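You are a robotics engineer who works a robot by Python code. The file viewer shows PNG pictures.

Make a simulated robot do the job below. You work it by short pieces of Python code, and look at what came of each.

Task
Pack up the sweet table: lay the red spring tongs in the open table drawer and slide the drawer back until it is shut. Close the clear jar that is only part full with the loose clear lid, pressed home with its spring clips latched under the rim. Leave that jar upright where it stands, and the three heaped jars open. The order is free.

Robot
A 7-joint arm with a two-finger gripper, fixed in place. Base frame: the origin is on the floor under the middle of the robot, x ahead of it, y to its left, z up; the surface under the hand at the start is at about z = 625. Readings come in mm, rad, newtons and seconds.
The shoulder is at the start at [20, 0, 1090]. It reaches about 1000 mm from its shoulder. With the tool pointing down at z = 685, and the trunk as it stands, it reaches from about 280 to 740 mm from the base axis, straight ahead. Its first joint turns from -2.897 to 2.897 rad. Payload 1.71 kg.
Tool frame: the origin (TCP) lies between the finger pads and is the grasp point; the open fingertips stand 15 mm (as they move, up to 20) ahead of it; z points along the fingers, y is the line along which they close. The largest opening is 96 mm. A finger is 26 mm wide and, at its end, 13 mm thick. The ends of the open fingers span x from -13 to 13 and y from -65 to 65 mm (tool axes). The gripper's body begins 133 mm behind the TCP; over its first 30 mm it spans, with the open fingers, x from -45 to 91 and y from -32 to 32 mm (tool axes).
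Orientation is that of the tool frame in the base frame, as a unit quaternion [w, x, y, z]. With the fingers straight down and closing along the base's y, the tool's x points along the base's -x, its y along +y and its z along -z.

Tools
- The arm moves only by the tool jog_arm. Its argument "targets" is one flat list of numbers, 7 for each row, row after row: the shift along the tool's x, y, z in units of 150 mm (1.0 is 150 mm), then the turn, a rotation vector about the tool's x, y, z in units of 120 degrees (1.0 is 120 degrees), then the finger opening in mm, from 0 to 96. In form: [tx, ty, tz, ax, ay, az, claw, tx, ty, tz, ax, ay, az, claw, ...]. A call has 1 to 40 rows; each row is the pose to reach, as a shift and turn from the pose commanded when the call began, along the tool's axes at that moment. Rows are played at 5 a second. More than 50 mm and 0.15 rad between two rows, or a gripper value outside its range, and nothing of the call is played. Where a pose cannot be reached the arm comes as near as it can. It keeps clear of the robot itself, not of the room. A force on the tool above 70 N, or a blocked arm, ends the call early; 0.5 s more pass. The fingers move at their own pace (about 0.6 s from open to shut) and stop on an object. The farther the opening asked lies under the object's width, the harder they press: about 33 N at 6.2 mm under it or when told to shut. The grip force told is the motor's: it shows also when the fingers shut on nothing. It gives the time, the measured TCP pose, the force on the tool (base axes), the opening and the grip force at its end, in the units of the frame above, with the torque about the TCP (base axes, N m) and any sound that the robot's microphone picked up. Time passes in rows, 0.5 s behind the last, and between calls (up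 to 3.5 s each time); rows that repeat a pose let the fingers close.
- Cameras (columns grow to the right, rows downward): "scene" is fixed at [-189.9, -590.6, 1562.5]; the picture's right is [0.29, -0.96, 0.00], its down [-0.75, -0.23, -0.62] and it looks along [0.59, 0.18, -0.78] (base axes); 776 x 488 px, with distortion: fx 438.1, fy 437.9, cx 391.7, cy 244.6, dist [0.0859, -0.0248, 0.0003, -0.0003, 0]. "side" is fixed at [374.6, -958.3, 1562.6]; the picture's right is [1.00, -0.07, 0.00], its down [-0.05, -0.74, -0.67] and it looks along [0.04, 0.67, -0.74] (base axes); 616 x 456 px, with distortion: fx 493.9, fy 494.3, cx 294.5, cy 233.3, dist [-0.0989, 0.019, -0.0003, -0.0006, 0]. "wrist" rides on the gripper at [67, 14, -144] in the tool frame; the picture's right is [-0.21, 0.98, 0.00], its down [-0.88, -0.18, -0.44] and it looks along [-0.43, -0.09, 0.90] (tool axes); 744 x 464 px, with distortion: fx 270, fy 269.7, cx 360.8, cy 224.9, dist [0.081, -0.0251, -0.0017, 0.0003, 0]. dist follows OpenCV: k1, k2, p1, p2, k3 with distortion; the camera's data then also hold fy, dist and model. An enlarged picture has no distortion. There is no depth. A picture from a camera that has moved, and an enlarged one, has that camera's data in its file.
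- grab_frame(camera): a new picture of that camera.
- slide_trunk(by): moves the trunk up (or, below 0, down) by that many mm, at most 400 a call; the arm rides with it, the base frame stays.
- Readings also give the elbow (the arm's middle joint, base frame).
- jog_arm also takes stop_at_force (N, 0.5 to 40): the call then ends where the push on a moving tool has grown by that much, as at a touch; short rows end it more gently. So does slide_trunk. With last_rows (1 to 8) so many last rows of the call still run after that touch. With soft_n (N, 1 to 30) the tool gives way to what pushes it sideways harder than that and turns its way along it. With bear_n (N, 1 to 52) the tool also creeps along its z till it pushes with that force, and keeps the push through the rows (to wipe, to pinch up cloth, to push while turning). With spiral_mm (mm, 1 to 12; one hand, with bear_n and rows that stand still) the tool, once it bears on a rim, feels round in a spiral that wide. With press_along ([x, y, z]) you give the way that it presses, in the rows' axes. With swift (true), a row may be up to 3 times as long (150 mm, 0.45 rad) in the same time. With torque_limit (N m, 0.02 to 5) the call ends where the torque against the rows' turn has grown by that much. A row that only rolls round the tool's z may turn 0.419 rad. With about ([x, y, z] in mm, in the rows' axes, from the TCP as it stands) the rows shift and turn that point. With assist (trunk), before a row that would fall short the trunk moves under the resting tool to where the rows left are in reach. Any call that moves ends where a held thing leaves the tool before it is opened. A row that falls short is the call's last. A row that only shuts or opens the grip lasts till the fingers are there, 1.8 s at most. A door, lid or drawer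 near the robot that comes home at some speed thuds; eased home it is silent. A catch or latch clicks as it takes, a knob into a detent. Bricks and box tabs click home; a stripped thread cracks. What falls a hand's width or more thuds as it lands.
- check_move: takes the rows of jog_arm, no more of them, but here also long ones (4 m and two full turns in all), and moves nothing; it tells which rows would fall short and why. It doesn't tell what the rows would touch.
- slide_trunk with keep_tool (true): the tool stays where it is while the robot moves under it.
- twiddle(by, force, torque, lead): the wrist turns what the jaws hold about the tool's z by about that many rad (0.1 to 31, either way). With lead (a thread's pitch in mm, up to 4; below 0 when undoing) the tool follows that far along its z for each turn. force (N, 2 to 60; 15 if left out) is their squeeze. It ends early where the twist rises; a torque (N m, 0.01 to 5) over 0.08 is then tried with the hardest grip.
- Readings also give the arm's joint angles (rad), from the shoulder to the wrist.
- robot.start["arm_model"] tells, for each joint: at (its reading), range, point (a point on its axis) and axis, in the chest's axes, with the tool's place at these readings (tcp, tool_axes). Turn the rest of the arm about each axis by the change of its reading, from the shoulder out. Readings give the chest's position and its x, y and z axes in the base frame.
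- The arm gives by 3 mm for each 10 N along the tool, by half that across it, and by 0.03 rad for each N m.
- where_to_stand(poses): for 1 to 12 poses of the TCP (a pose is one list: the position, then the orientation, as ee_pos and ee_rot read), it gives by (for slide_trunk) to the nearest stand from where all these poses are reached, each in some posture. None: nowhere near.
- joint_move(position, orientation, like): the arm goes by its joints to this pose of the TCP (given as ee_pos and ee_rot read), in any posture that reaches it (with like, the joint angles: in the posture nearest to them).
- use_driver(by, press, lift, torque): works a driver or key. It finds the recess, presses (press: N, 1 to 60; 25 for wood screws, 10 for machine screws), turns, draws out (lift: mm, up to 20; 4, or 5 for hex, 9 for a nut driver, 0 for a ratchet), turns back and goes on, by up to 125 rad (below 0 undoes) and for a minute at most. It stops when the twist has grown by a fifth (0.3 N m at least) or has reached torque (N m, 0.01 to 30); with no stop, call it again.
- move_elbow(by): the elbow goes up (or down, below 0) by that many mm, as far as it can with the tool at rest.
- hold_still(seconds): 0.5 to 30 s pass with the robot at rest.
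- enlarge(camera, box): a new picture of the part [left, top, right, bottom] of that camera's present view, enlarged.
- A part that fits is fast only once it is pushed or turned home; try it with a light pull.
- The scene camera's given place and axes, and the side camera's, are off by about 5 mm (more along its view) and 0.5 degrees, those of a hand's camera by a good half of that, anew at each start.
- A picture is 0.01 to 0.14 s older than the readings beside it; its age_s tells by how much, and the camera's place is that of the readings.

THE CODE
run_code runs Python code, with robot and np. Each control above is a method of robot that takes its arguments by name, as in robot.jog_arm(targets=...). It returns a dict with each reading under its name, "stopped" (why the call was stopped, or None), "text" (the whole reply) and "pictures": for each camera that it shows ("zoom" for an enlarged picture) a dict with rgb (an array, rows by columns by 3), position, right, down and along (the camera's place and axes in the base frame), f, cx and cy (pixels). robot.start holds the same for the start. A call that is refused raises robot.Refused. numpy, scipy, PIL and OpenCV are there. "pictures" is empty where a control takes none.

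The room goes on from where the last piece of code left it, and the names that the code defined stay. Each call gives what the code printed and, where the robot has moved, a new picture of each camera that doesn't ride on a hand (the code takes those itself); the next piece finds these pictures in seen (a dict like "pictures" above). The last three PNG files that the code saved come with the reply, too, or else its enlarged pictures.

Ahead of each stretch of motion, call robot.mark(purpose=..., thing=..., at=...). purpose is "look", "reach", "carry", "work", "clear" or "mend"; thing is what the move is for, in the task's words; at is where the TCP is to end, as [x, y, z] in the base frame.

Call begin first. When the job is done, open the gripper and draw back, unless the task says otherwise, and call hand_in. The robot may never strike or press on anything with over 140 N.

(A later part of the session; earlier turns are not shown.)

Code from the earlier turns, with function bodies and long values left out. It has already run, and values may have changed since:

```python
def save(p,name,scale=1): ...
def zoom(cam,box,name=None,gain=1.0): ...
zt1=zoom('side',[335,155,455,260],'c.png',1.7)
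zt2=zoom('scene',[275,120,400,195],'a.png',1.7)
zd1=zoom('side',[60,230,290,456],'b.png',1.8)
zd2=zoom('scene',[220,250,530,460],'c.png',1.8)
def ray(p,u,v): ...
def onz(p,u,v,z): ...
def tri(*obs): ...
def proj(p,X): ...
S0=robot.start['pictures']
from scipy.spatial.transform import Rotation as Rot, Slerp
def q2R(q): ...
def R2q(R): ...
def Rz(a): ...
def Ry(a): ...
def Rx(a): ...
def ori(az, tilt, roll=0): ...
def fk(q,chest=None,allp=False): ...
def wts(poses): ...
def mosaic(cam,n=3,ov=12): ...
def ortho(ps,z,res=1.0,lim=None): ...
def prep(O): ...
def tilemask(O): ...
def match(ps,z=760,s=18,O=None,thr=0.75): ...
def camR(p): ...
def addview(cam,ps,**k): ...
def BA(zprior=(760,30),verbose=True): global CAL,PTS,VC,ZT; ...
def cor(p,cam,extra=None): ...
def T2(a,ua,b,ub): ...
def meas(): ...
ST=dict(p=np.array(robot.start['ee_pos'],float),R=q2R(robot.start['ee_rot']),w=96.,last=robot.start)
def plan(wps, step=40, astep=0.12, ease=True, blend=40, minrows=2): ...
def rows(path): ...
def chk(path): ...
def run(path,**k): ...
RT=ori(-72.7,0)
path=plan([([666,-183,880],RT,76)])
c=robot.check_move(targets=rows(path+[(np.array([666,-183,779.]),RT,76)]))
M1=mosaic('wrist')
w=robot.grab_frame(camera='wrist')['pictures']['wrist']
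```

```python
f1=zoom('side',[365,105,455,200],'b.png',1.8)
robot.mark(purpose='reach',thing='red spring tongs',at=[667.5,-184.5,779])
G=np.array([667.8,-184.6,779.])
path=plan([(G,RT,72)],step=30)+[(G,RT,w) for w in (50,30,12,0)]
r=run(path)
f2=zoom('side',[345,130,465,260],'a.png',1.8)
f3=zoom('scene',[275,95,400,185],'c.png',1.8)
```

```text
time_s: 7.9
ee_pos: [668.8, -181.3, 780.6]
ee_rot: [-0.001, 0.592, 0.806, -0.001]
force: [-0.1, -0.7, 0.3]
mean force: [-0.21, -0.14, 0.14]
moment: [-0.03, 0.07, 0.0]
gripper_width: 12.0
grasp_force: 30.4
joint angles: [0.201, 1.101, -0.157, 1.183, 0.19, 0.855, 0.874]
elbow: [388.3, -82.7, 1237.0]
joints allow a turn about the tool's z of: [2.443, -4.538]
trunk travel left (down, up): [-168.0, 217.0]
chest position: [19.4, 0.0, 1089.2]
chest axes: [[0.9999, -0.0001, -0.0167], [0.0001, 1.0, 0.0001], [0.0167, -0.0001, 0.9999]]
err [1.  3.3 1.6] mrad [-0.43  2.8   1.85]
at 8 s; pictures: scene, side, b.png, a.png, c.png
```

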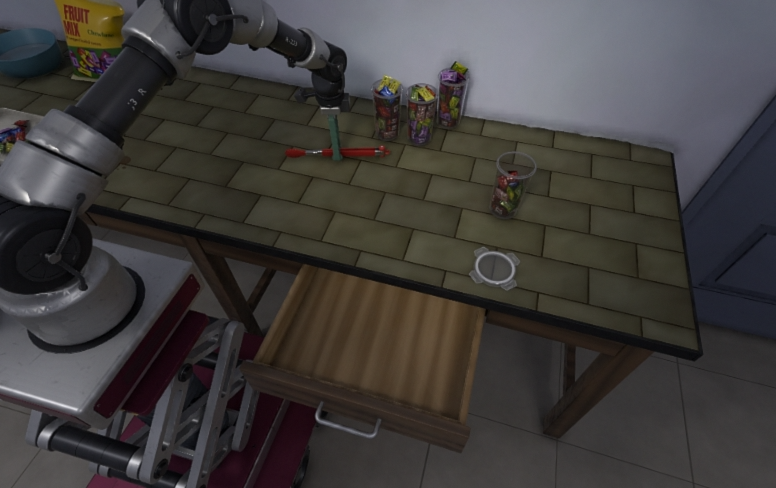

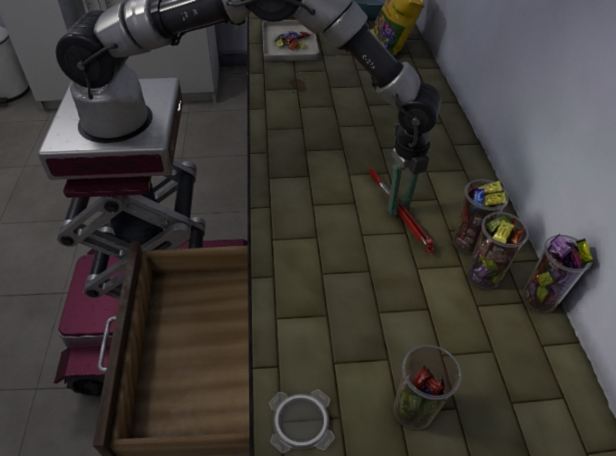

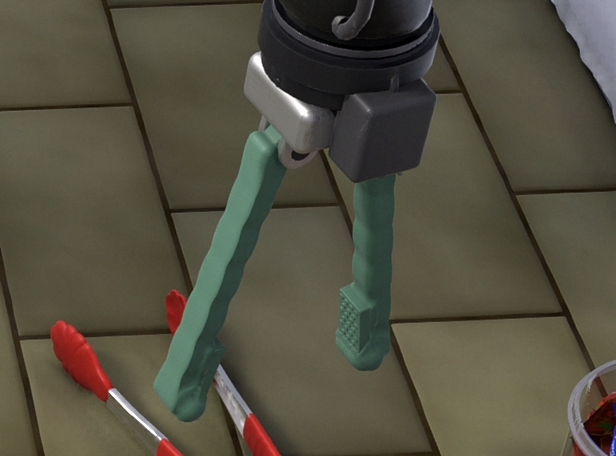

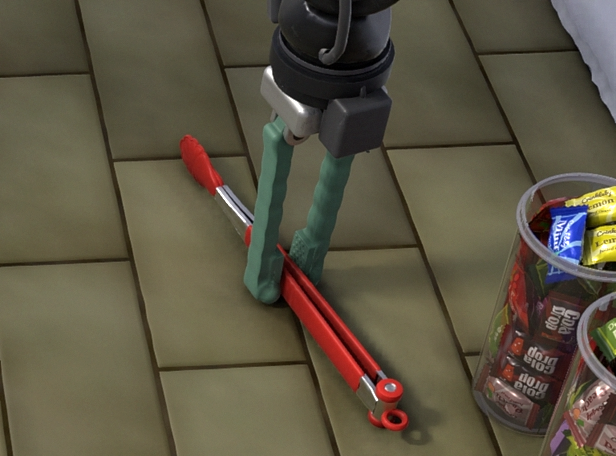

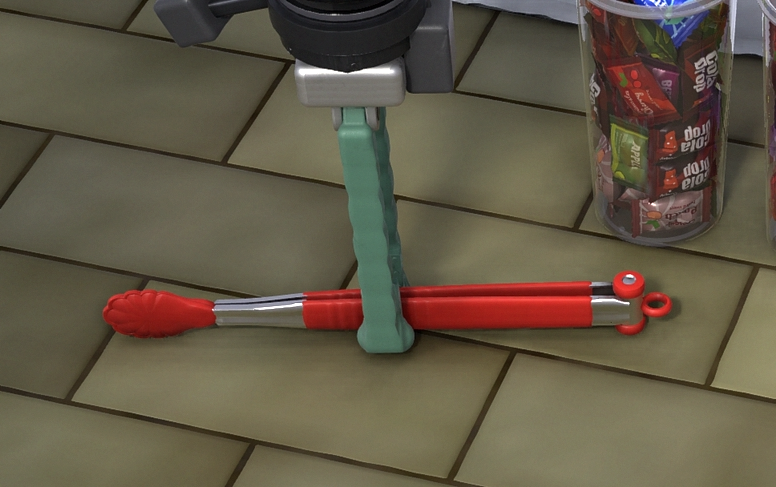

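```python
RDr=ori(-90,0)
robot.mark(purpose='carry',thing='red spring tongs',at=[200,-433,649])
path=plan([([662,-187,850],RT,0),([200,-433,850],RDr,0),([200,-433,668],RDr,0)],blend=60)
c=robot.check_move(targets=rows(path));print(len(path),c['text'])
if 'every row' in c['text']:
    r=run(path)
    w=robot.grab_frame(camera='wrist')['pictures']['wrist'];save(np.clip(w['rgb']*2.,0,255).astype(np.uint8),'a.png',1.3)
    d1=zoom('side',[90,230,290,456],'b.png',1.8);d2=zoom('scene',[240,220,510,440],'c.png',1.8)
```

```text
22 every row is in reach
time_s: 12.7
ee_pos: [200.6, -432.5, 668.5]
ee_rot: [0.0, 0.705, 0.71, -0.001]
force: [-0.4, -0.7, -0.9]
moment: [-0.04, -0.03, 0.01]
gripper_width: 12.0
grasp_force: 31.3
joint angles: [1.182, 1.051, -0.03, 1.925, 0.246, 0.162, 0.126]
elbow: [156.4, -339.1, 1256.5]
joints allow a turn about the tool's z of: [3.665, -4.538]
trunk travel left (down, up): [-168.0, 217.0]
chest position: [17.5, 0.1, 1088.2]
chest axes: [[0.9999, 0.0001, -0.0166], [-0.0001, 1.0, 0.0002], [0.0166, -0.0002, 0.9999]]
err [0.6 0.5 0.5] mrad [-1.41  1.41  7.07]
at 13 s; pictures: scene, side, a.png, b.png, c.png
```

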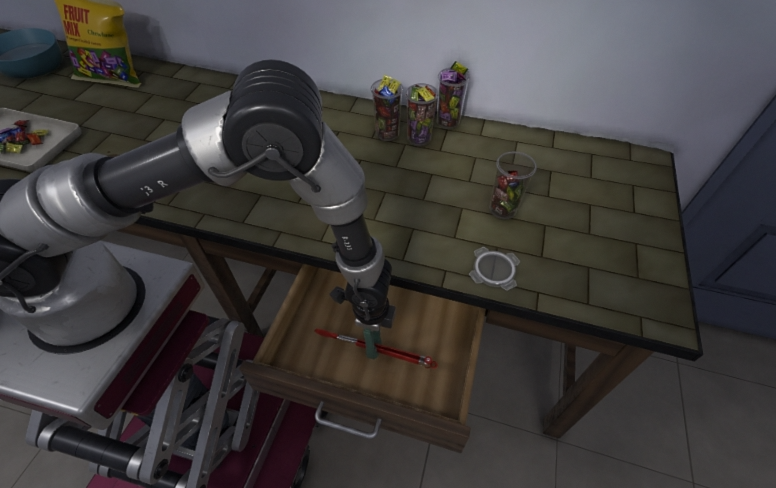

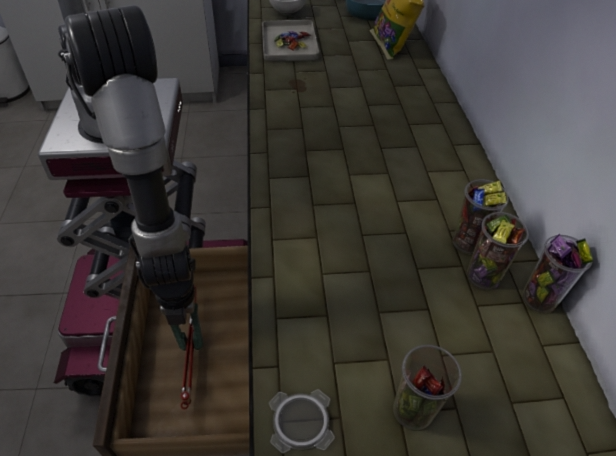

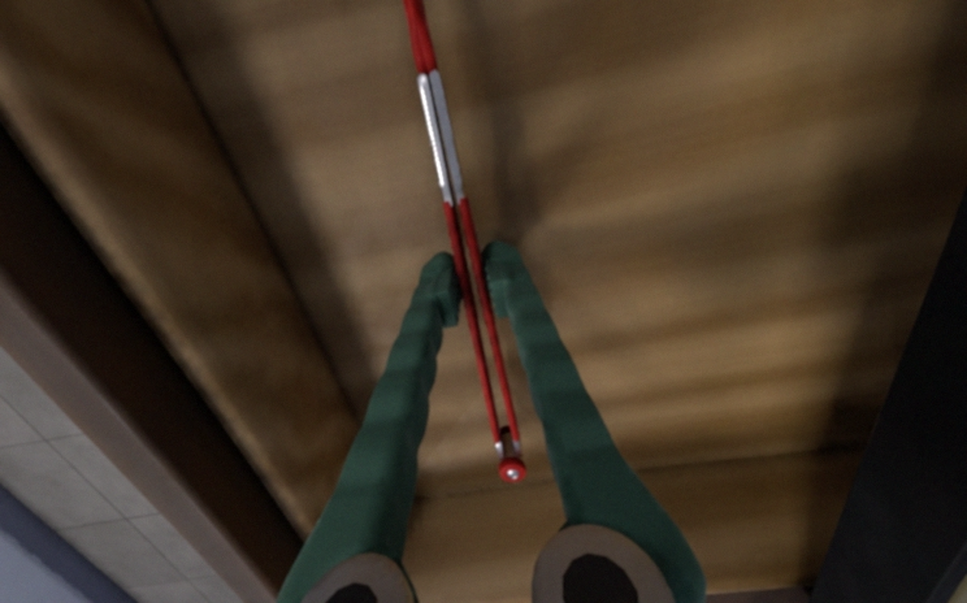

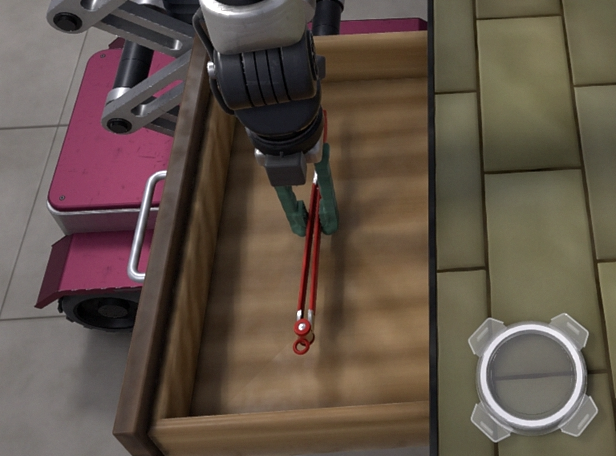

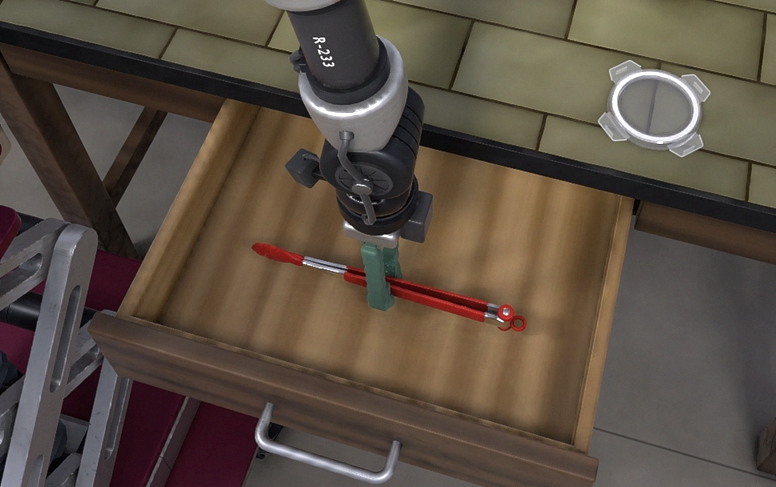

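```python
r=run(plan([([200,-433,644],RDr,0)],step=4,ease=False),stop_at_force=2.5)
```

```text
time_s: 15.5
ee_pos: [201.3, -433.2, 644.8]
ee_rot: [0.0, 0.705, 0.71, -0.001]
force: [0.2, -0.3, -2.7]
moment: [-0.01, -0.02, -0.01]
gripper_width: 12.0
grasp_force: 30.2
joint angles: [1.187, 1.107, -0.023, 1.894, 0.246, 0.138, 0.124]
elbow: [164.0, -350.6, 1233.5]
joints allow a turn about the tool's z of: [3.665, -4.538]
trunk travel left (down, up): [-167.0, 218.0]
chest position: [17.7, 0.3, 1088.2]
chest axes: [[0.9999, 0.0001, -0.0167], [-0.0001, 1.0, 0.0001], [0.0167, -0.0001, 0.9999]]
stopped in row 6: the force on the tool changed by as much as was asked; the commanded pose now lies on the row's line, as far along as the tool got
err [ 1.3 -0.2  0.8] mrad [-1.41  1.41  7.07]
STOPPED stopped in row 6: the force on the tool changed by as much as was asked; the commanded pose now lies on the row's line, as far along as the tool got
at 15 s; pictures: scene, side
```

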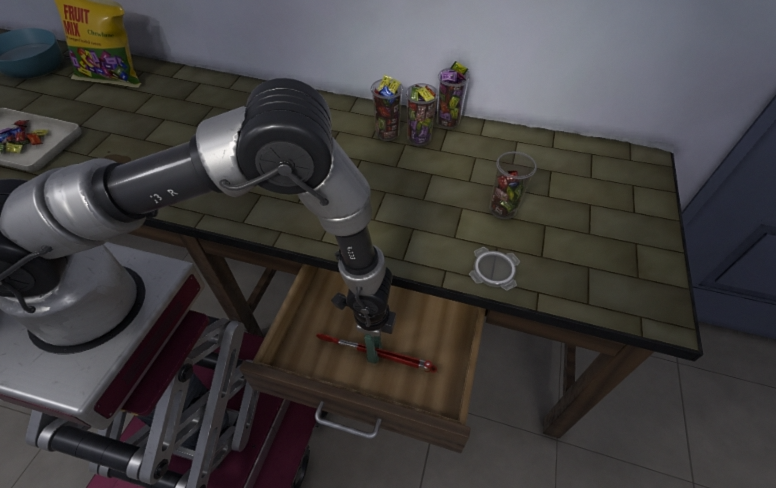

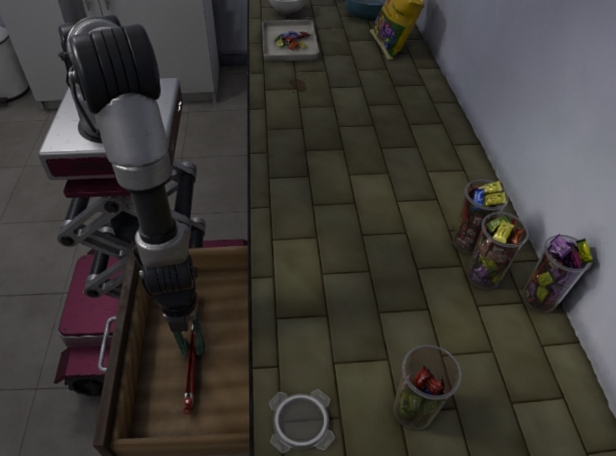

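```python
ST.update(p=np.array([200,-433,644.8]),R=RDr)
def run(path,**k):
    p0=ST['p'].copy();R0=ST['R']
    r=robot.jog_arm(targets=rows(path),**k);p,R,w=path[-1]
    ST.update(p=np.array(p,float),R=R,w=w,last=r)
    print('\n'.join(l for l in r['text'].split('\n') if not l.startswith(('chest axes','joints allow','elbow'))));mp=np.array(r['ee_pos']);mR=q2R(r['ee_rot'])
    if r['stopped']:
        pts=[(p0,R0,w)]+list(path);best=None
        for a,b in zip(pts[:-1],pts[1:]):
            d=np.array(b[0])-a[0];t=np.clip((mp-a[0])@d/max(d@d,1e-9),0,1);q=a[0]+t*d;e=np.linalg.norm(q-mp)
            if best is None or e<best[0]: best=(e,q,Slerp([0,1],Rot.from_matrix([a[1],b[1]]))(t).as_matrix(),b[2])
        ST.update(p=best[1],R=best[2],w=best[3])
    print('cmd',ST['p'],'err',mp-ST['p'],'mrad',Rot.from_matrix(mR@ST['R'].T).as_rotvec()*1000)
    return r
def onax(p,u,v,ax,val):
    o,d=ray(p,u,v); return o+d*(val-o[ax])/d[ax]
e1=zoom('scene',[455,285,535,340],'a.png',3)
e2=zoom('scene',[600,300,720,390],'b.png',3)
c=cor(zd2,'scene')
print('apron corner',onax(c,648,170,1,-655))
print('edge',onz(cor(zd1,'side'),459,200,ZT),onz(cor(zd1,'side'),466,200,ZT))
print('panel bottom',onax(c,588,470,0,62))
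print('edge lower',onax(c,400,79,0,322))
```

```text
apron corner [ 287.09 -655.    738.07]
edge [ 327.13 -476.39  755.66] [ 333.8  -476.82  755.66]
panel bottom [  62.   -660.68  607.96]
edge lower [ 322.   -413.73  728.93]
at 15 s; pictures: a.png, b.png
```

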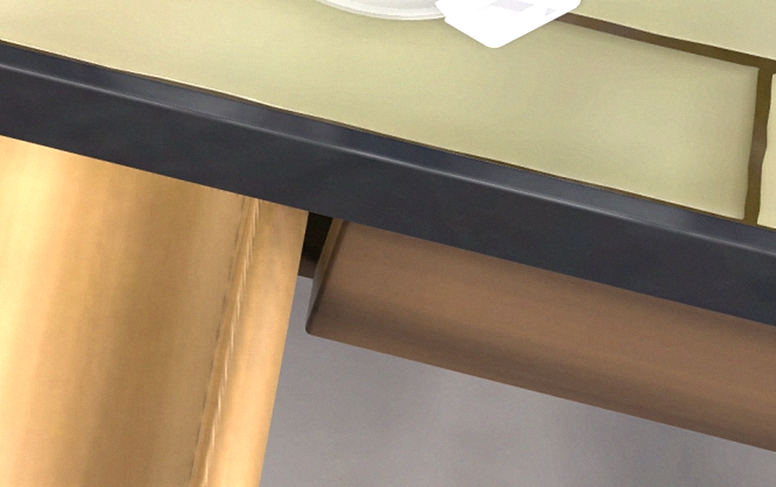

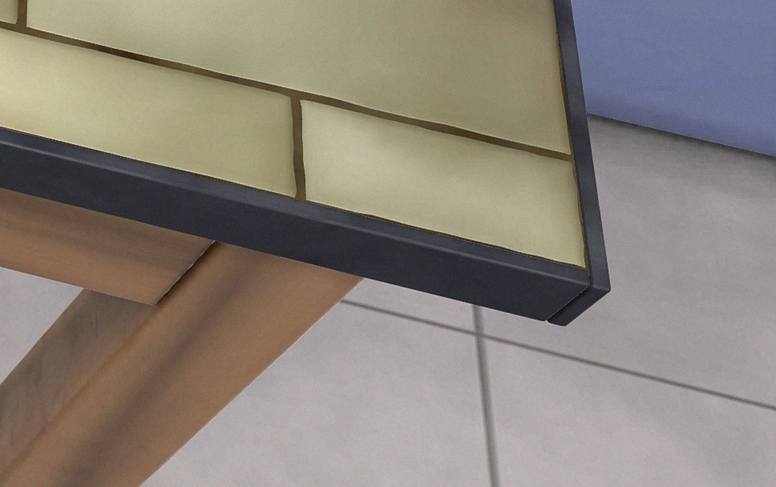

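```python
cs=cor(S0['scene'],'scene')
print('leg foot',onz(cs,542,432,0),onz(cs,558,438,0))
for x in (340,350,360,370,380): print(x,onax(cor(e1,'scene'),306,330,0,x))
RP=ori(0,45)
p0=ST['p'].copy()
path=[(p0,RDr,w) for w in (24,40,58,68)]
ST['w']=68
path+=plan([([200,-433,790],RDr,68),([-10,-432,790],RP,0),([-10,-432,715],RP,0)],blend=50)
print(len(path));chk(path+[(np.array([360,-432,700.]),RP,0)])
```

```text
leg foot [ 361.59 -951.23    0.  ] [  358.34 -1002.28     0.  ]
340 [ 340.   -661.15  645.83]
350 [ 350.   -662.53  628.45]
360 [ 360.   -663.91  611.07]
370 [ 370.   -665.28  593.69]
380 [ 380.   -666.66  576.31]
26
27 rows: every row is in reach
at 15 s; pictures: scene, side
```

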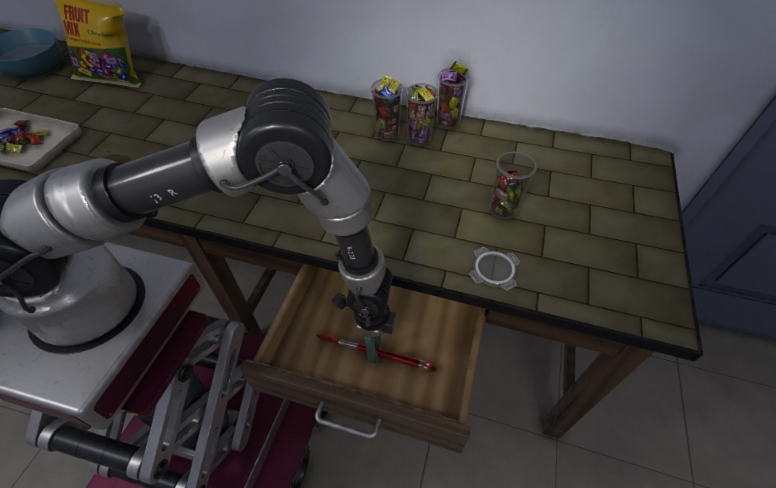

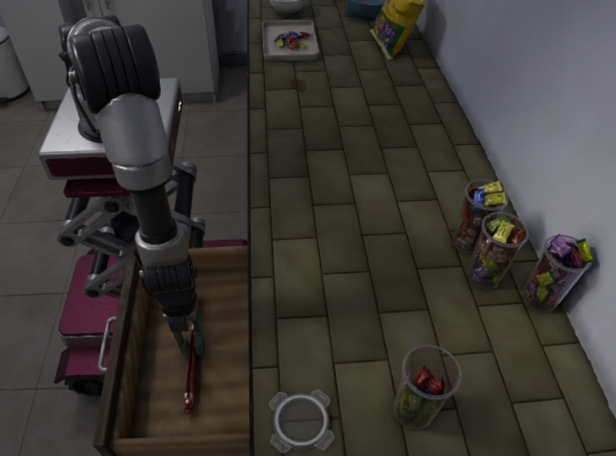

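```python
ST['w']=0
h1=zoom('side',[85,305,135,375],'a.png',1.8);h2=zoom('scene',[300,390,400,450],'b.png',1.8)
RP=Ry(-50)@RDr;print(RP)
ST['w']=68
path=[(p0,RDr,w) for w in (24,40,58,68)]+plan([([200,-433,795],RDr,68),([-25,-432,795],RP,32),([-20,-432,706],RP,32)],blend=50)
chk(path+[(np.array([20,-432,672.]),RP,30),(np.array([330,-432,672.]),RP,0)])
```

```text
[[-0.    0.64  0.77]
 [ 1.    0.    0.  ]
 [-0.    0.77 -0.64]]
22 rows: every row is in reach
at 15 s; pictures: scene, side, a.png, b.png
```

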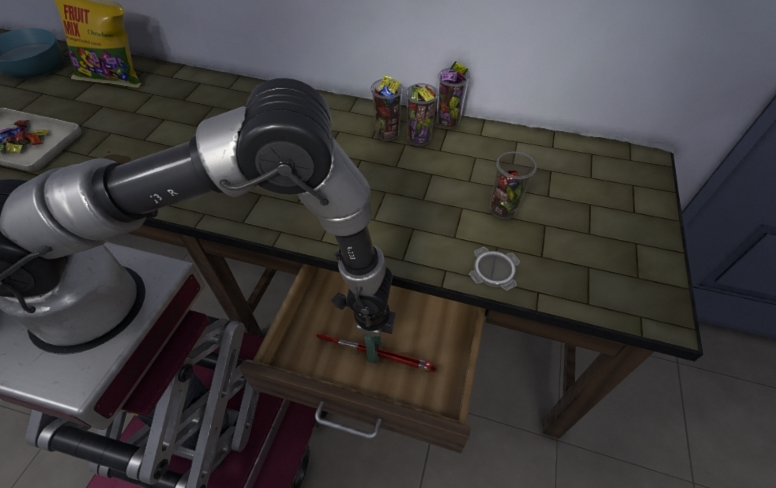

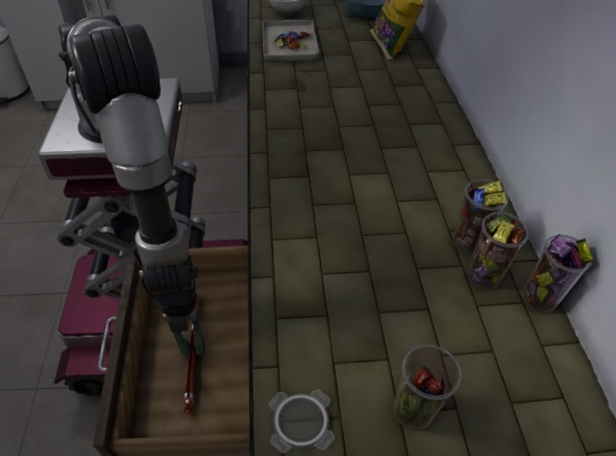

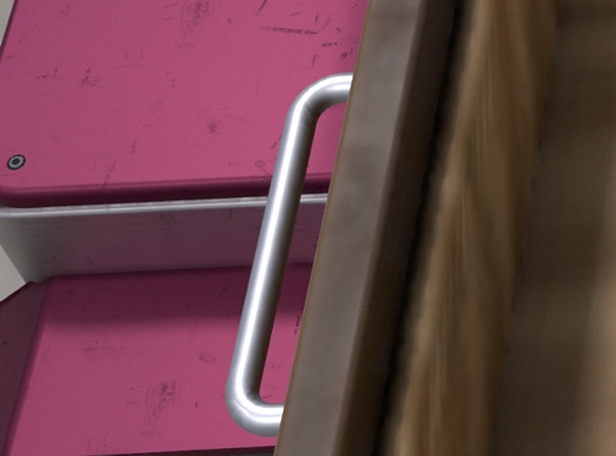

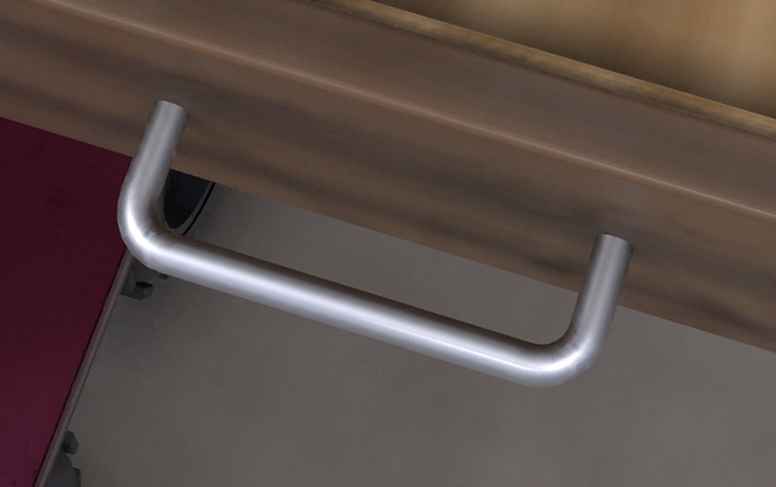

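```python
def lineisect(pa,ua,pb,ub1,ub2):
    o,d=ray(pa,*ua);o2,d1=ray(pb,*ub1);_,d2=ray(pb,*ub2);n=np.cross(d1,d2);return o+d*((o2-o)@n)/(d@n)
HB=lineisect(cor(h1,'side'),(273,255),cor(h2,'scene'),(200,267),(500,355));print(HB, onz(cor(h2,'scene'),172,110,HB[2]),onz(cor(h2,'scene'),613,246,HB[2]))
HG=np.array([HB[0],-432,HB[2]])-RP[:,2]*6
ST['w']=68
robot.mark(purpose='clear',thing='red spring tongs',at=[200,-433,780])
r=run([(p0+[0,0,1],RDr,w) for w in (24,40,58,68)]+plan([([200,-433,780],RDr,68)]))
robot.mark(purpose='reach',thing='table drawer handle',at=[float(v) for v in HG])
r=run(plan([([-22,-432,800],RP,32),(HG-RP[:,2]*52,RP,32)],blend=50))
h3=zoom('side',[30,250,250,456],'a.png',1.8);h4=zoom('scene',[260,320,460,480],'b.png',1.8)
w=robot.grab_frame(camera='wrist')['pictures']['wrist'];save(np.clip(w['rgb']*2.,0,255).astype(np.uint8),'c.png',1.3)
print(proj(cor(w,'wrist'),[[HB[0],-432,HB[2]],[HB[0],-400,HB[2]]])*1.3)
```

```text
[  25.01 -432.27  663.76] [  59.01 -371.34  663.76] [  58.62 -491.2   663.76]
time_s: 18.7
ee_pos: [198.5, -433.2, 778.7]
ee_rot: [0.002, 0.708, 0.706, 0.0]
force: [-0.1, 0.1, 0.8]
moment: [0.0, -0.01, -0.01]
gripper_width: 67.4
grasp_force: 0.1
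joint angles: [1.147, 0.791, -0.089, 2.014, 0.243, 0.339, 0.136]
trunk travel left (down, up): [-167.0, 218.0]
chest position: [17.6, 0.2, 1088.2]
cmd [ 200. -433.  780.] err [-1.5 -0.2 -1.3] mrad [-2.83 -2.83 -2.83]
time_s: 22.2
ee_pos: [-18.9, -430.0, 703.1]
ee_rot: [0.3, 0.64, 0.641, 0.3]
force: [0.1, 0.3, 0.3]
moment: [-0.01, 0.01, 0.01]
gripper_width: 30.8
grasp_force: 0.0
joint angles: [2.428, 1.293, 0.496, 1.77, 0.346, 0.674, -0.909]
trunk travel left (down, up): [-167.0, 218.0]
chest position: [-17.2, 0.0, 1089.1]
cmd [ -19.42 -432.    701.05] err [0.52 2.   2.05] mrad [-0.6  -3.41  1.28]
[[468.46 248.01]
 [456.85 195.62]]
at 22 s; pictures: scene, side, a.png, b.png, c.png
```

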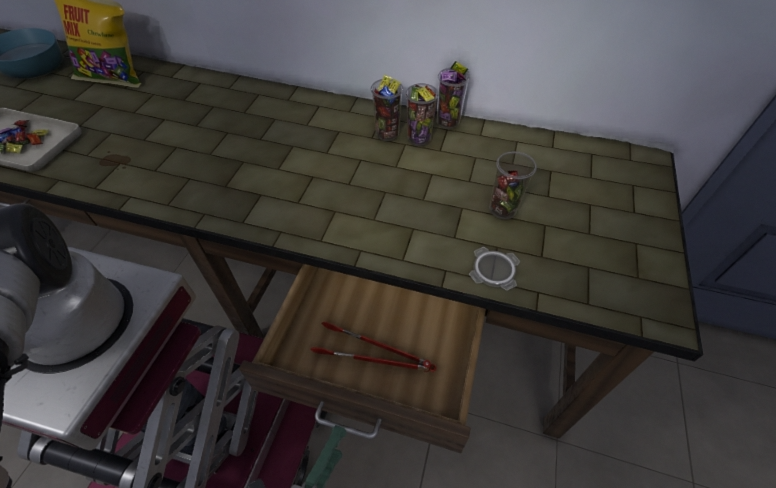

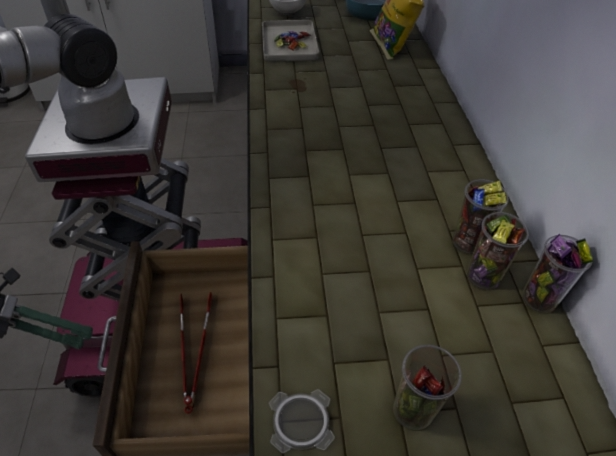

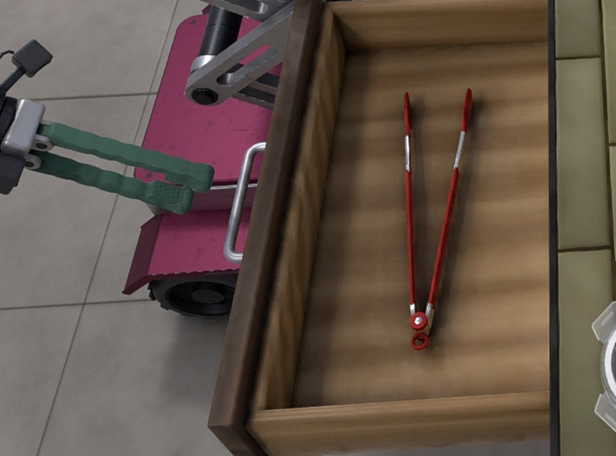

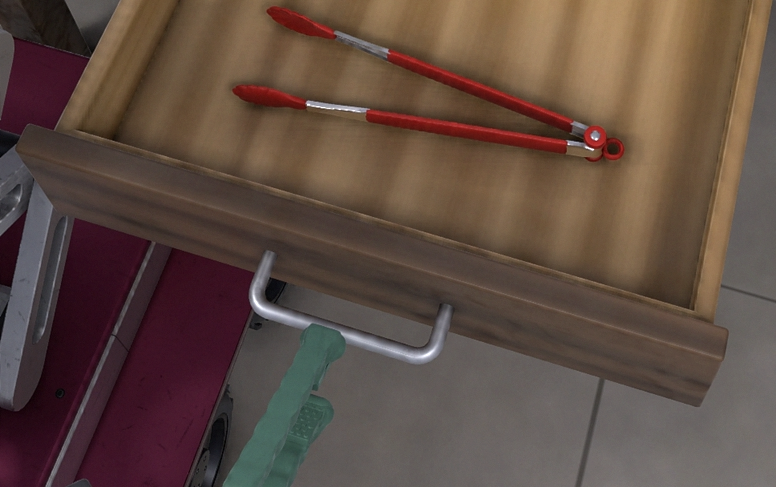

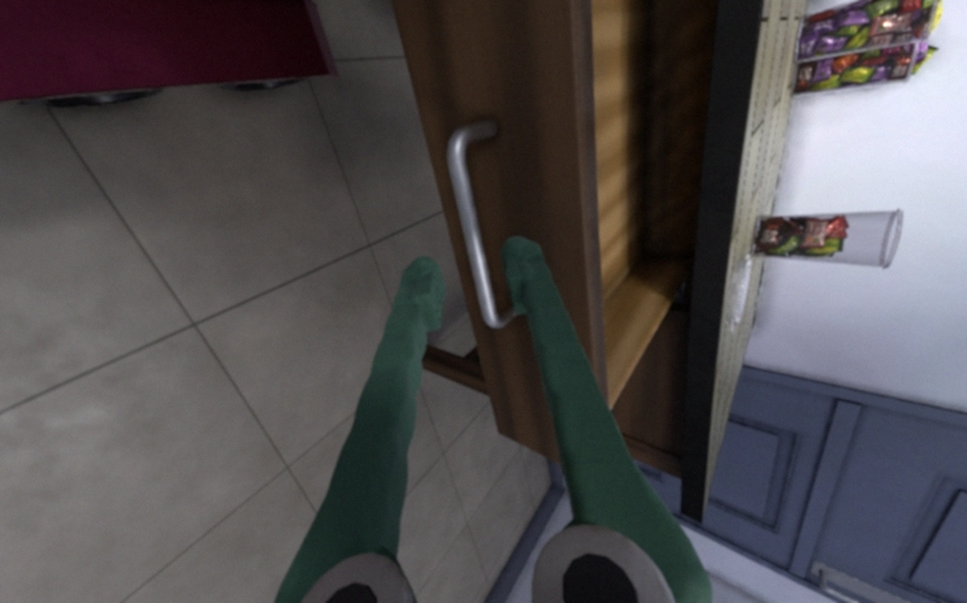

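```python
wh=zoom('wrist',[310,80,430,270],'c.png',1.8)
wl=zoom('wrist',[525,185,620,262],'a.png',1.1)
wj=zoom('wrist',[575,140,700,218],'b.png',1.1)
print(proj(cor(wh,'wrist'),[[HB[0],-432,HB[2]],[HB[0],-400,HB[2]]]))
```

```text
[[348.4  266.06]
 [326.48 167.54]]
at 22 s; pictures: c.png, a.png, b.png
```

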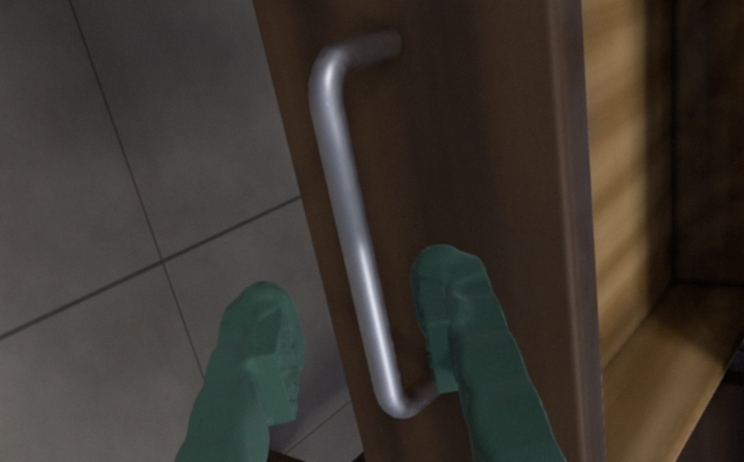

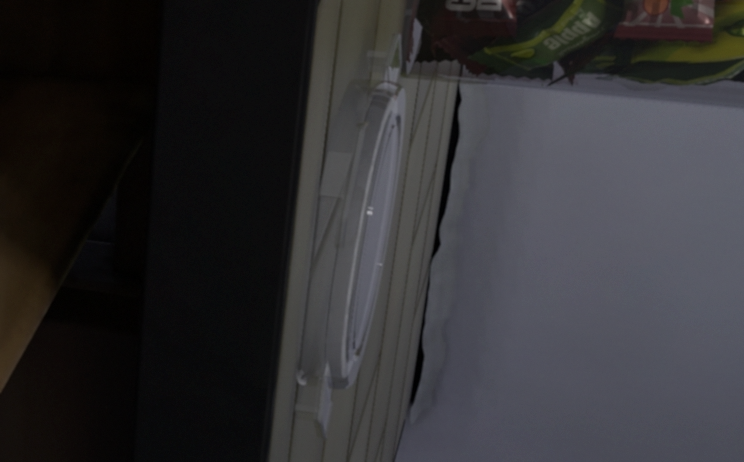

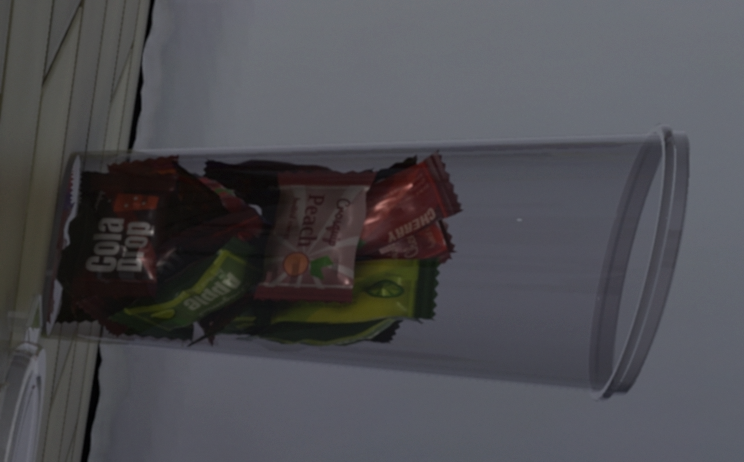

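```python
def tool(r=None):
    r=r or ST['last'];return np.array(r['ee_pos']),q2R(r['ee_rot'])
tp,tR=tool()
for cam,z in (('wrist',wh),('side',h3),('scene',h4)):
    print(cam,proj(cor(z,cam),[tp+tR@[x,y,13] for x in (0,) for y in (-24,0,24)]+[tp+tR@[7,y,13] for y in (-24,0,24)]).round(1).tolist())
print(T2(h3,(203,178),h4,(325,338)),T2(h3,(184,200),h4,(314,408)))
print(tp+tR@[0,24,13],tp+tR@[0,-24,13])
print(lineisect(cor(wh,'wrist'),(362,266),cor(h2,'scene'),(200,267),(500,355)),lineisect(cor(wh,'wrist'),(362,266),cor(h1,'side'),(299,140),(246,370)))
```

```text
wrist [[265.0, 332.8], [354.1, 315.5], [445.6, 297.7], [257.9, 308.8], [348.5, 290.8], [441.5, 272.4]]
side [[183.2, 196.8], [193.5, 185.9], [204.0, 174.7], [185.0, 190.3], [195.2, 179.4], [205.6, 168.1]]
scene [[307.3, 409.0], [313.3, 374.8], [319.5, 340.1], [296.3, 405.5], [302.3, 371.3], [308.4, 336.6]]
(array([   7.48, -433.77,  715.22]), [0.8, 0.8]) (array([ -22.69, -433.69,  676.75]), [0.1, 0.1])
[   6.45 -429.96  713.22] [ -24.28 -430.02  676.34]
[  23.17 -430.73  671.36] [  26.62 -432.34  668.15]
at 22 s; pictures: none, as the robot has not moved
```

```python
HG=HG+RP[:,1]*2.0-RP[:,2]*1
robot.mark(purpose='reach',thing='table drawer handle',at=[float(v) for v in HG])
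r=run(plan([(HG,RP,26)],step=20)+[(HG,RP,0)])
if not r['stopped'] and 4<r['gripper_width']<14:
    robot.mark(purpose='work',thing='table drawer',at=[float(v) for v in HG+[298,0,0]])
    r=run(plan([(HG+[262,0,0],RP,0)],step=22),soft_n=6)
h5=zoom('side',[150,230,330,440],'a.png',1.8);h6=zoom('scene',[260,220,520,400],'b.png',1.8)
w=robot.grab_frame(camera='wrist')['pictures']['wrist'];save(np.clip(w['rgb']*2.,0,255).astype(np.uint8),'c.png',1.3)
```

```text
time_s: 23.9
ee_pos: [22.4, -432.5, 670.6]
ee_rot: [0.3, 0.639, 0.641, 0.302]
force: [0.5, -1.6, -0.1]
moment: [0.01, 0.03, -0.01]
gripper_width: 5.6
grasp_force: 31.9
joint angles: [2.374, 1.377, 0.513, 1.766, 0.365, 0.576, -0.922]
trunk travel left (down, up): [-167.0, 218.0]
chest position: [-17.4, -0.1, 1089.1]
cmd [  20.93 -432.    669.8 ] err [ 1.47 -0.5   0.8 ] mrad [ 1.37 -6.57  3.76]
time_s: 27.2
ee_pos: [283.8, -431.3, 671.3]
ee_rot: [0.3, 0.639, 0.642, 0.298]
force: [-2.6, -1.2, 0.3]
moment: [-0.24, -0.04, -0.16]
gripper_width: 5.6
grasp_force: 32.1
joint angles: [2.021, 1.532, 0.771, 1.862, 0.522, 0.08, -0.817]
trunk travel left (down, up): [-167.0, 218.0]
chest position: [-17.5, -0.2, 1089.1]
cmd [ 282.93 -432.    669.8 ] err [0.87 0.7  1.5 ] mrad [-4.36 -0.85  2.65]
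at 27 s; pictures: scene, side, a.png, b.png, c.png
```

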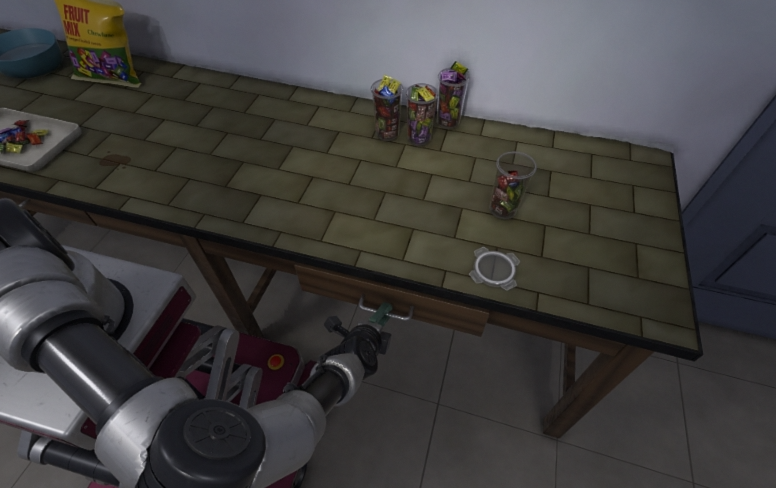

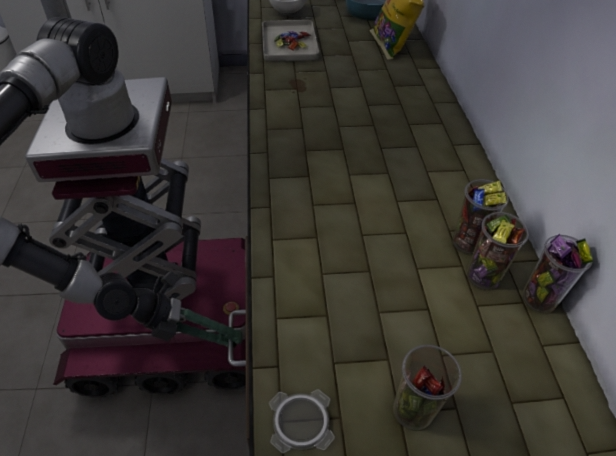

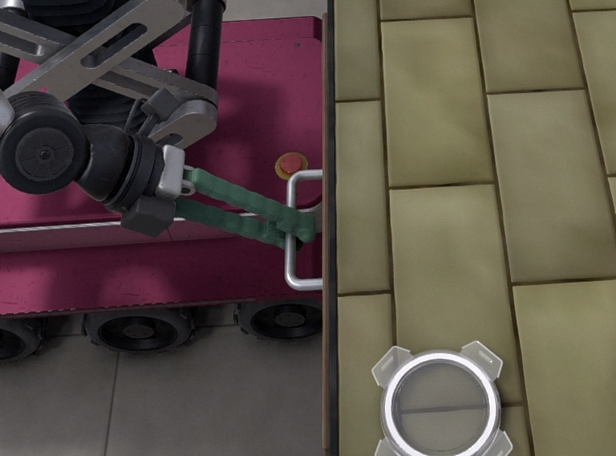

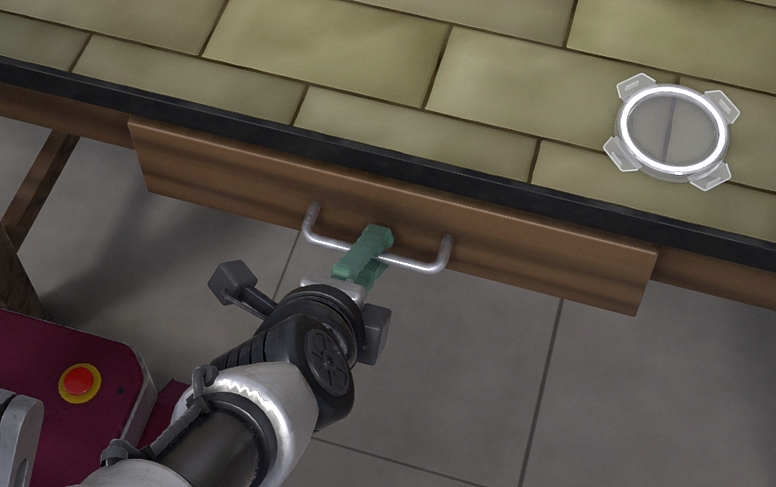

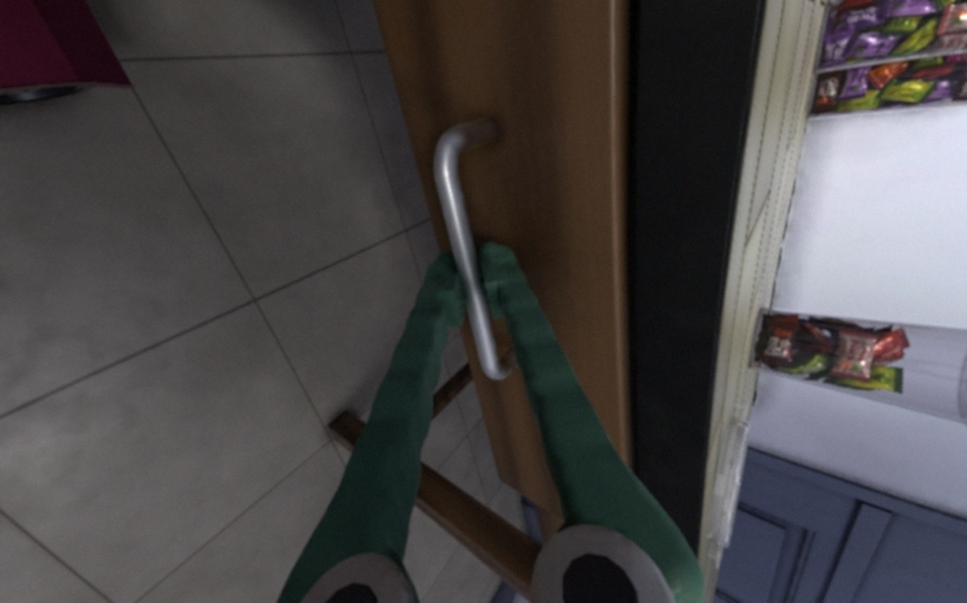

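```python
wl2=zoom('wrist',[520,310,600,440],'c.png',1.5)
r=run(plan([(ST['p']+[48,0,0],RP,0)],step=5,ease=False),stop_at_force=12)
h6=zoom('scene',[260,220,520,400],'b.png',2.2)
w=robot.grab_frame(camera='wrist')['pictures']['wrist'];save(np.clip(w['rgb']*2.,0,255).astype(np.uint8),'a.png',1.3)
```

```text
time_s: 29.9
ee_pos: [323.5, -432.1, 670.3]
ee_rot: [0.3, 0.639, 0.642, 0.298]
force: [-2.6, -1.2, 0.3]
moment: [0.1, 0.04, 0.15]
gripper_width: 5.6
grasp_force: 31.8
joint angles: [1.946, 1.555, 0.805, 1.831, 0.534, 0.035, -0.785]
trunk travel left (down, up): [-167.0, 218.0]
chest position: [-17.3, -0.2, 1089.1]
heard: thud
stopped in row 10: the force on the tool changed by as much as was asked; the commanded pose now lies on the row's line, as far along as the tool got
cmd [ 323.5 -432.   669.8] err [ 0.  -0.1  0.5] mrad [-4.36 -0.85  2.65]
at 30 s; pictures: scene, side, c.png, b.png, a.png
```

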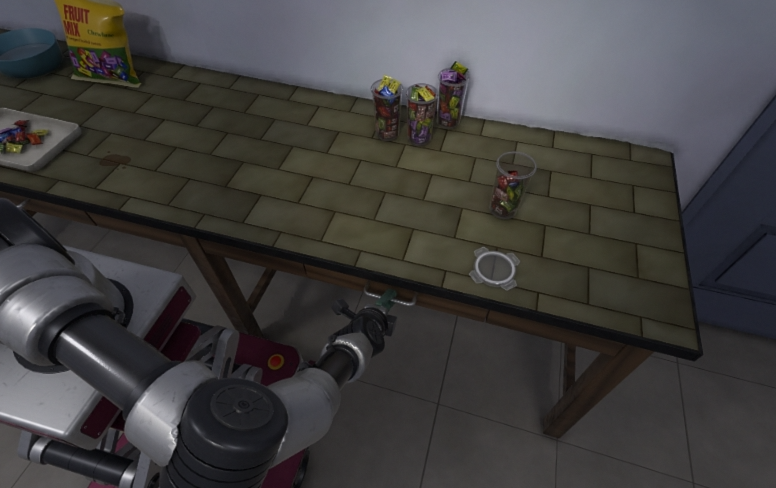

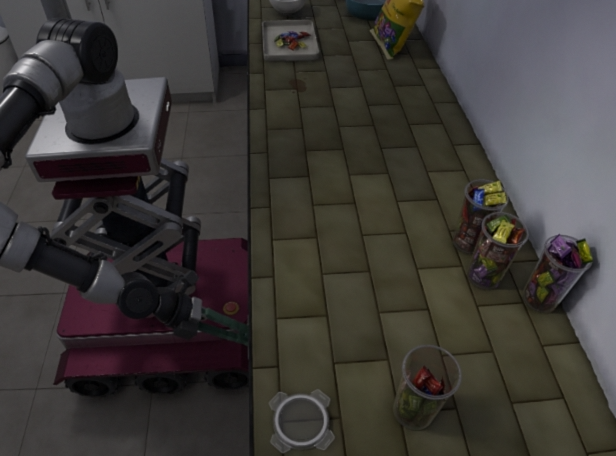

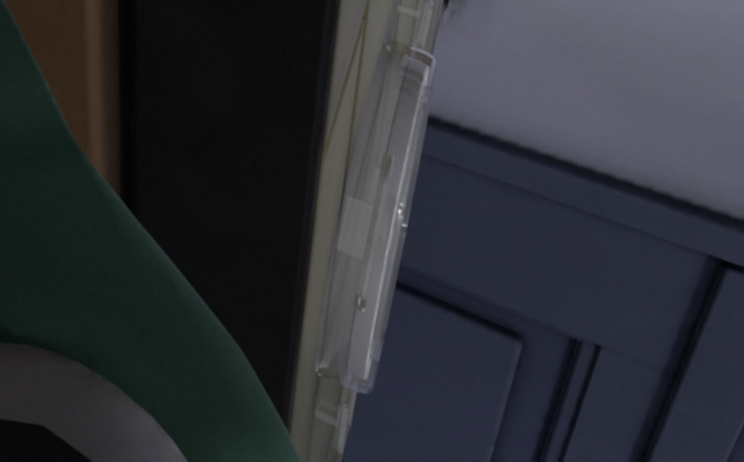

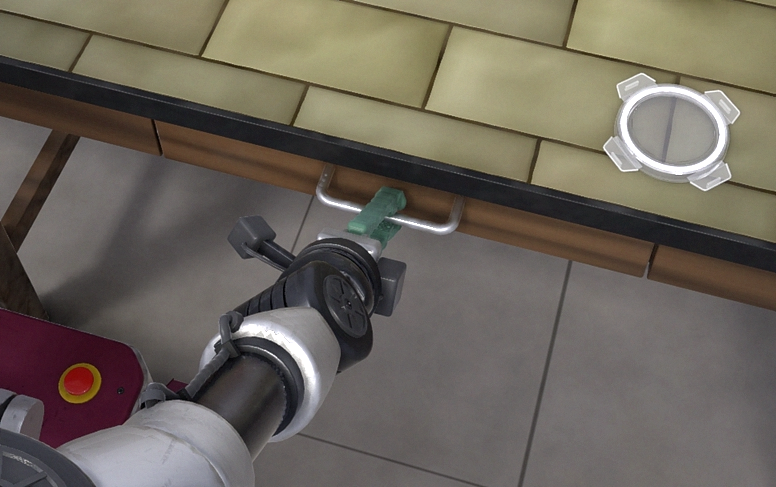

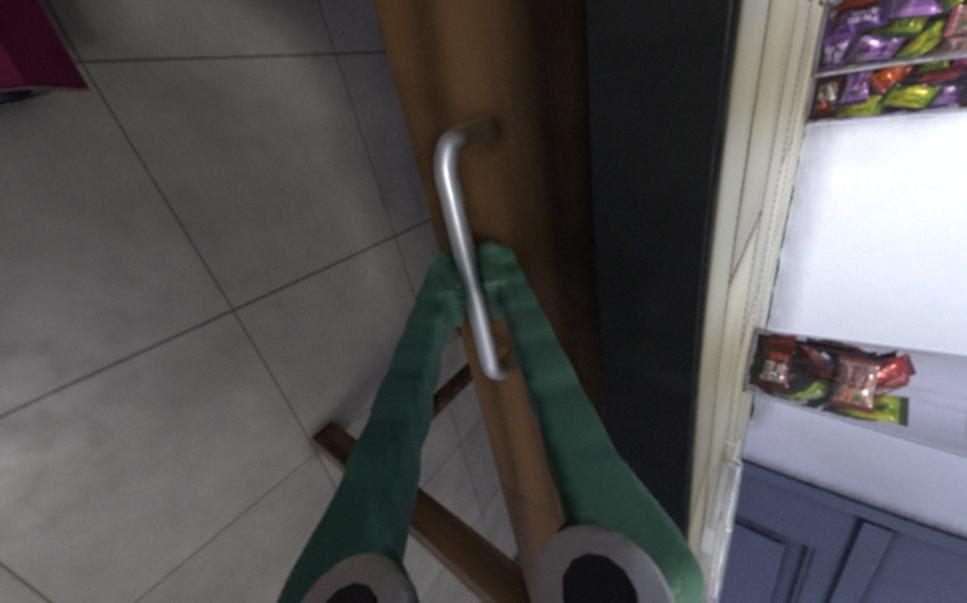

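```python
def big(p,box,name,s=3,gain=2.):
    im=np.clip(p['rgb'][box[1]:box[3],box[0]:box[2]].astype(float)*gain,0,255).astype(np.uint8);save(im,name,s)
L1=zoom('side',[262,382,340,456]);L2=zoom('scene',[462,240,528,296])
print(L1['f'],L2['f'])
save(np.clip(L1['rgb']*2.,0,255).astype(np.uint8),'a.png',2);big(L2,[190,60,590,430],'b.png',3)
im=np.clip(np.rot90(wl2['rgb'][:,280:480])*2.2,0,255).astype(np.uint8);save(im,'c.png',3)
```

```text
2907.4 3826.6
at 30 s; pictures: a.png, b.png, c.png
```

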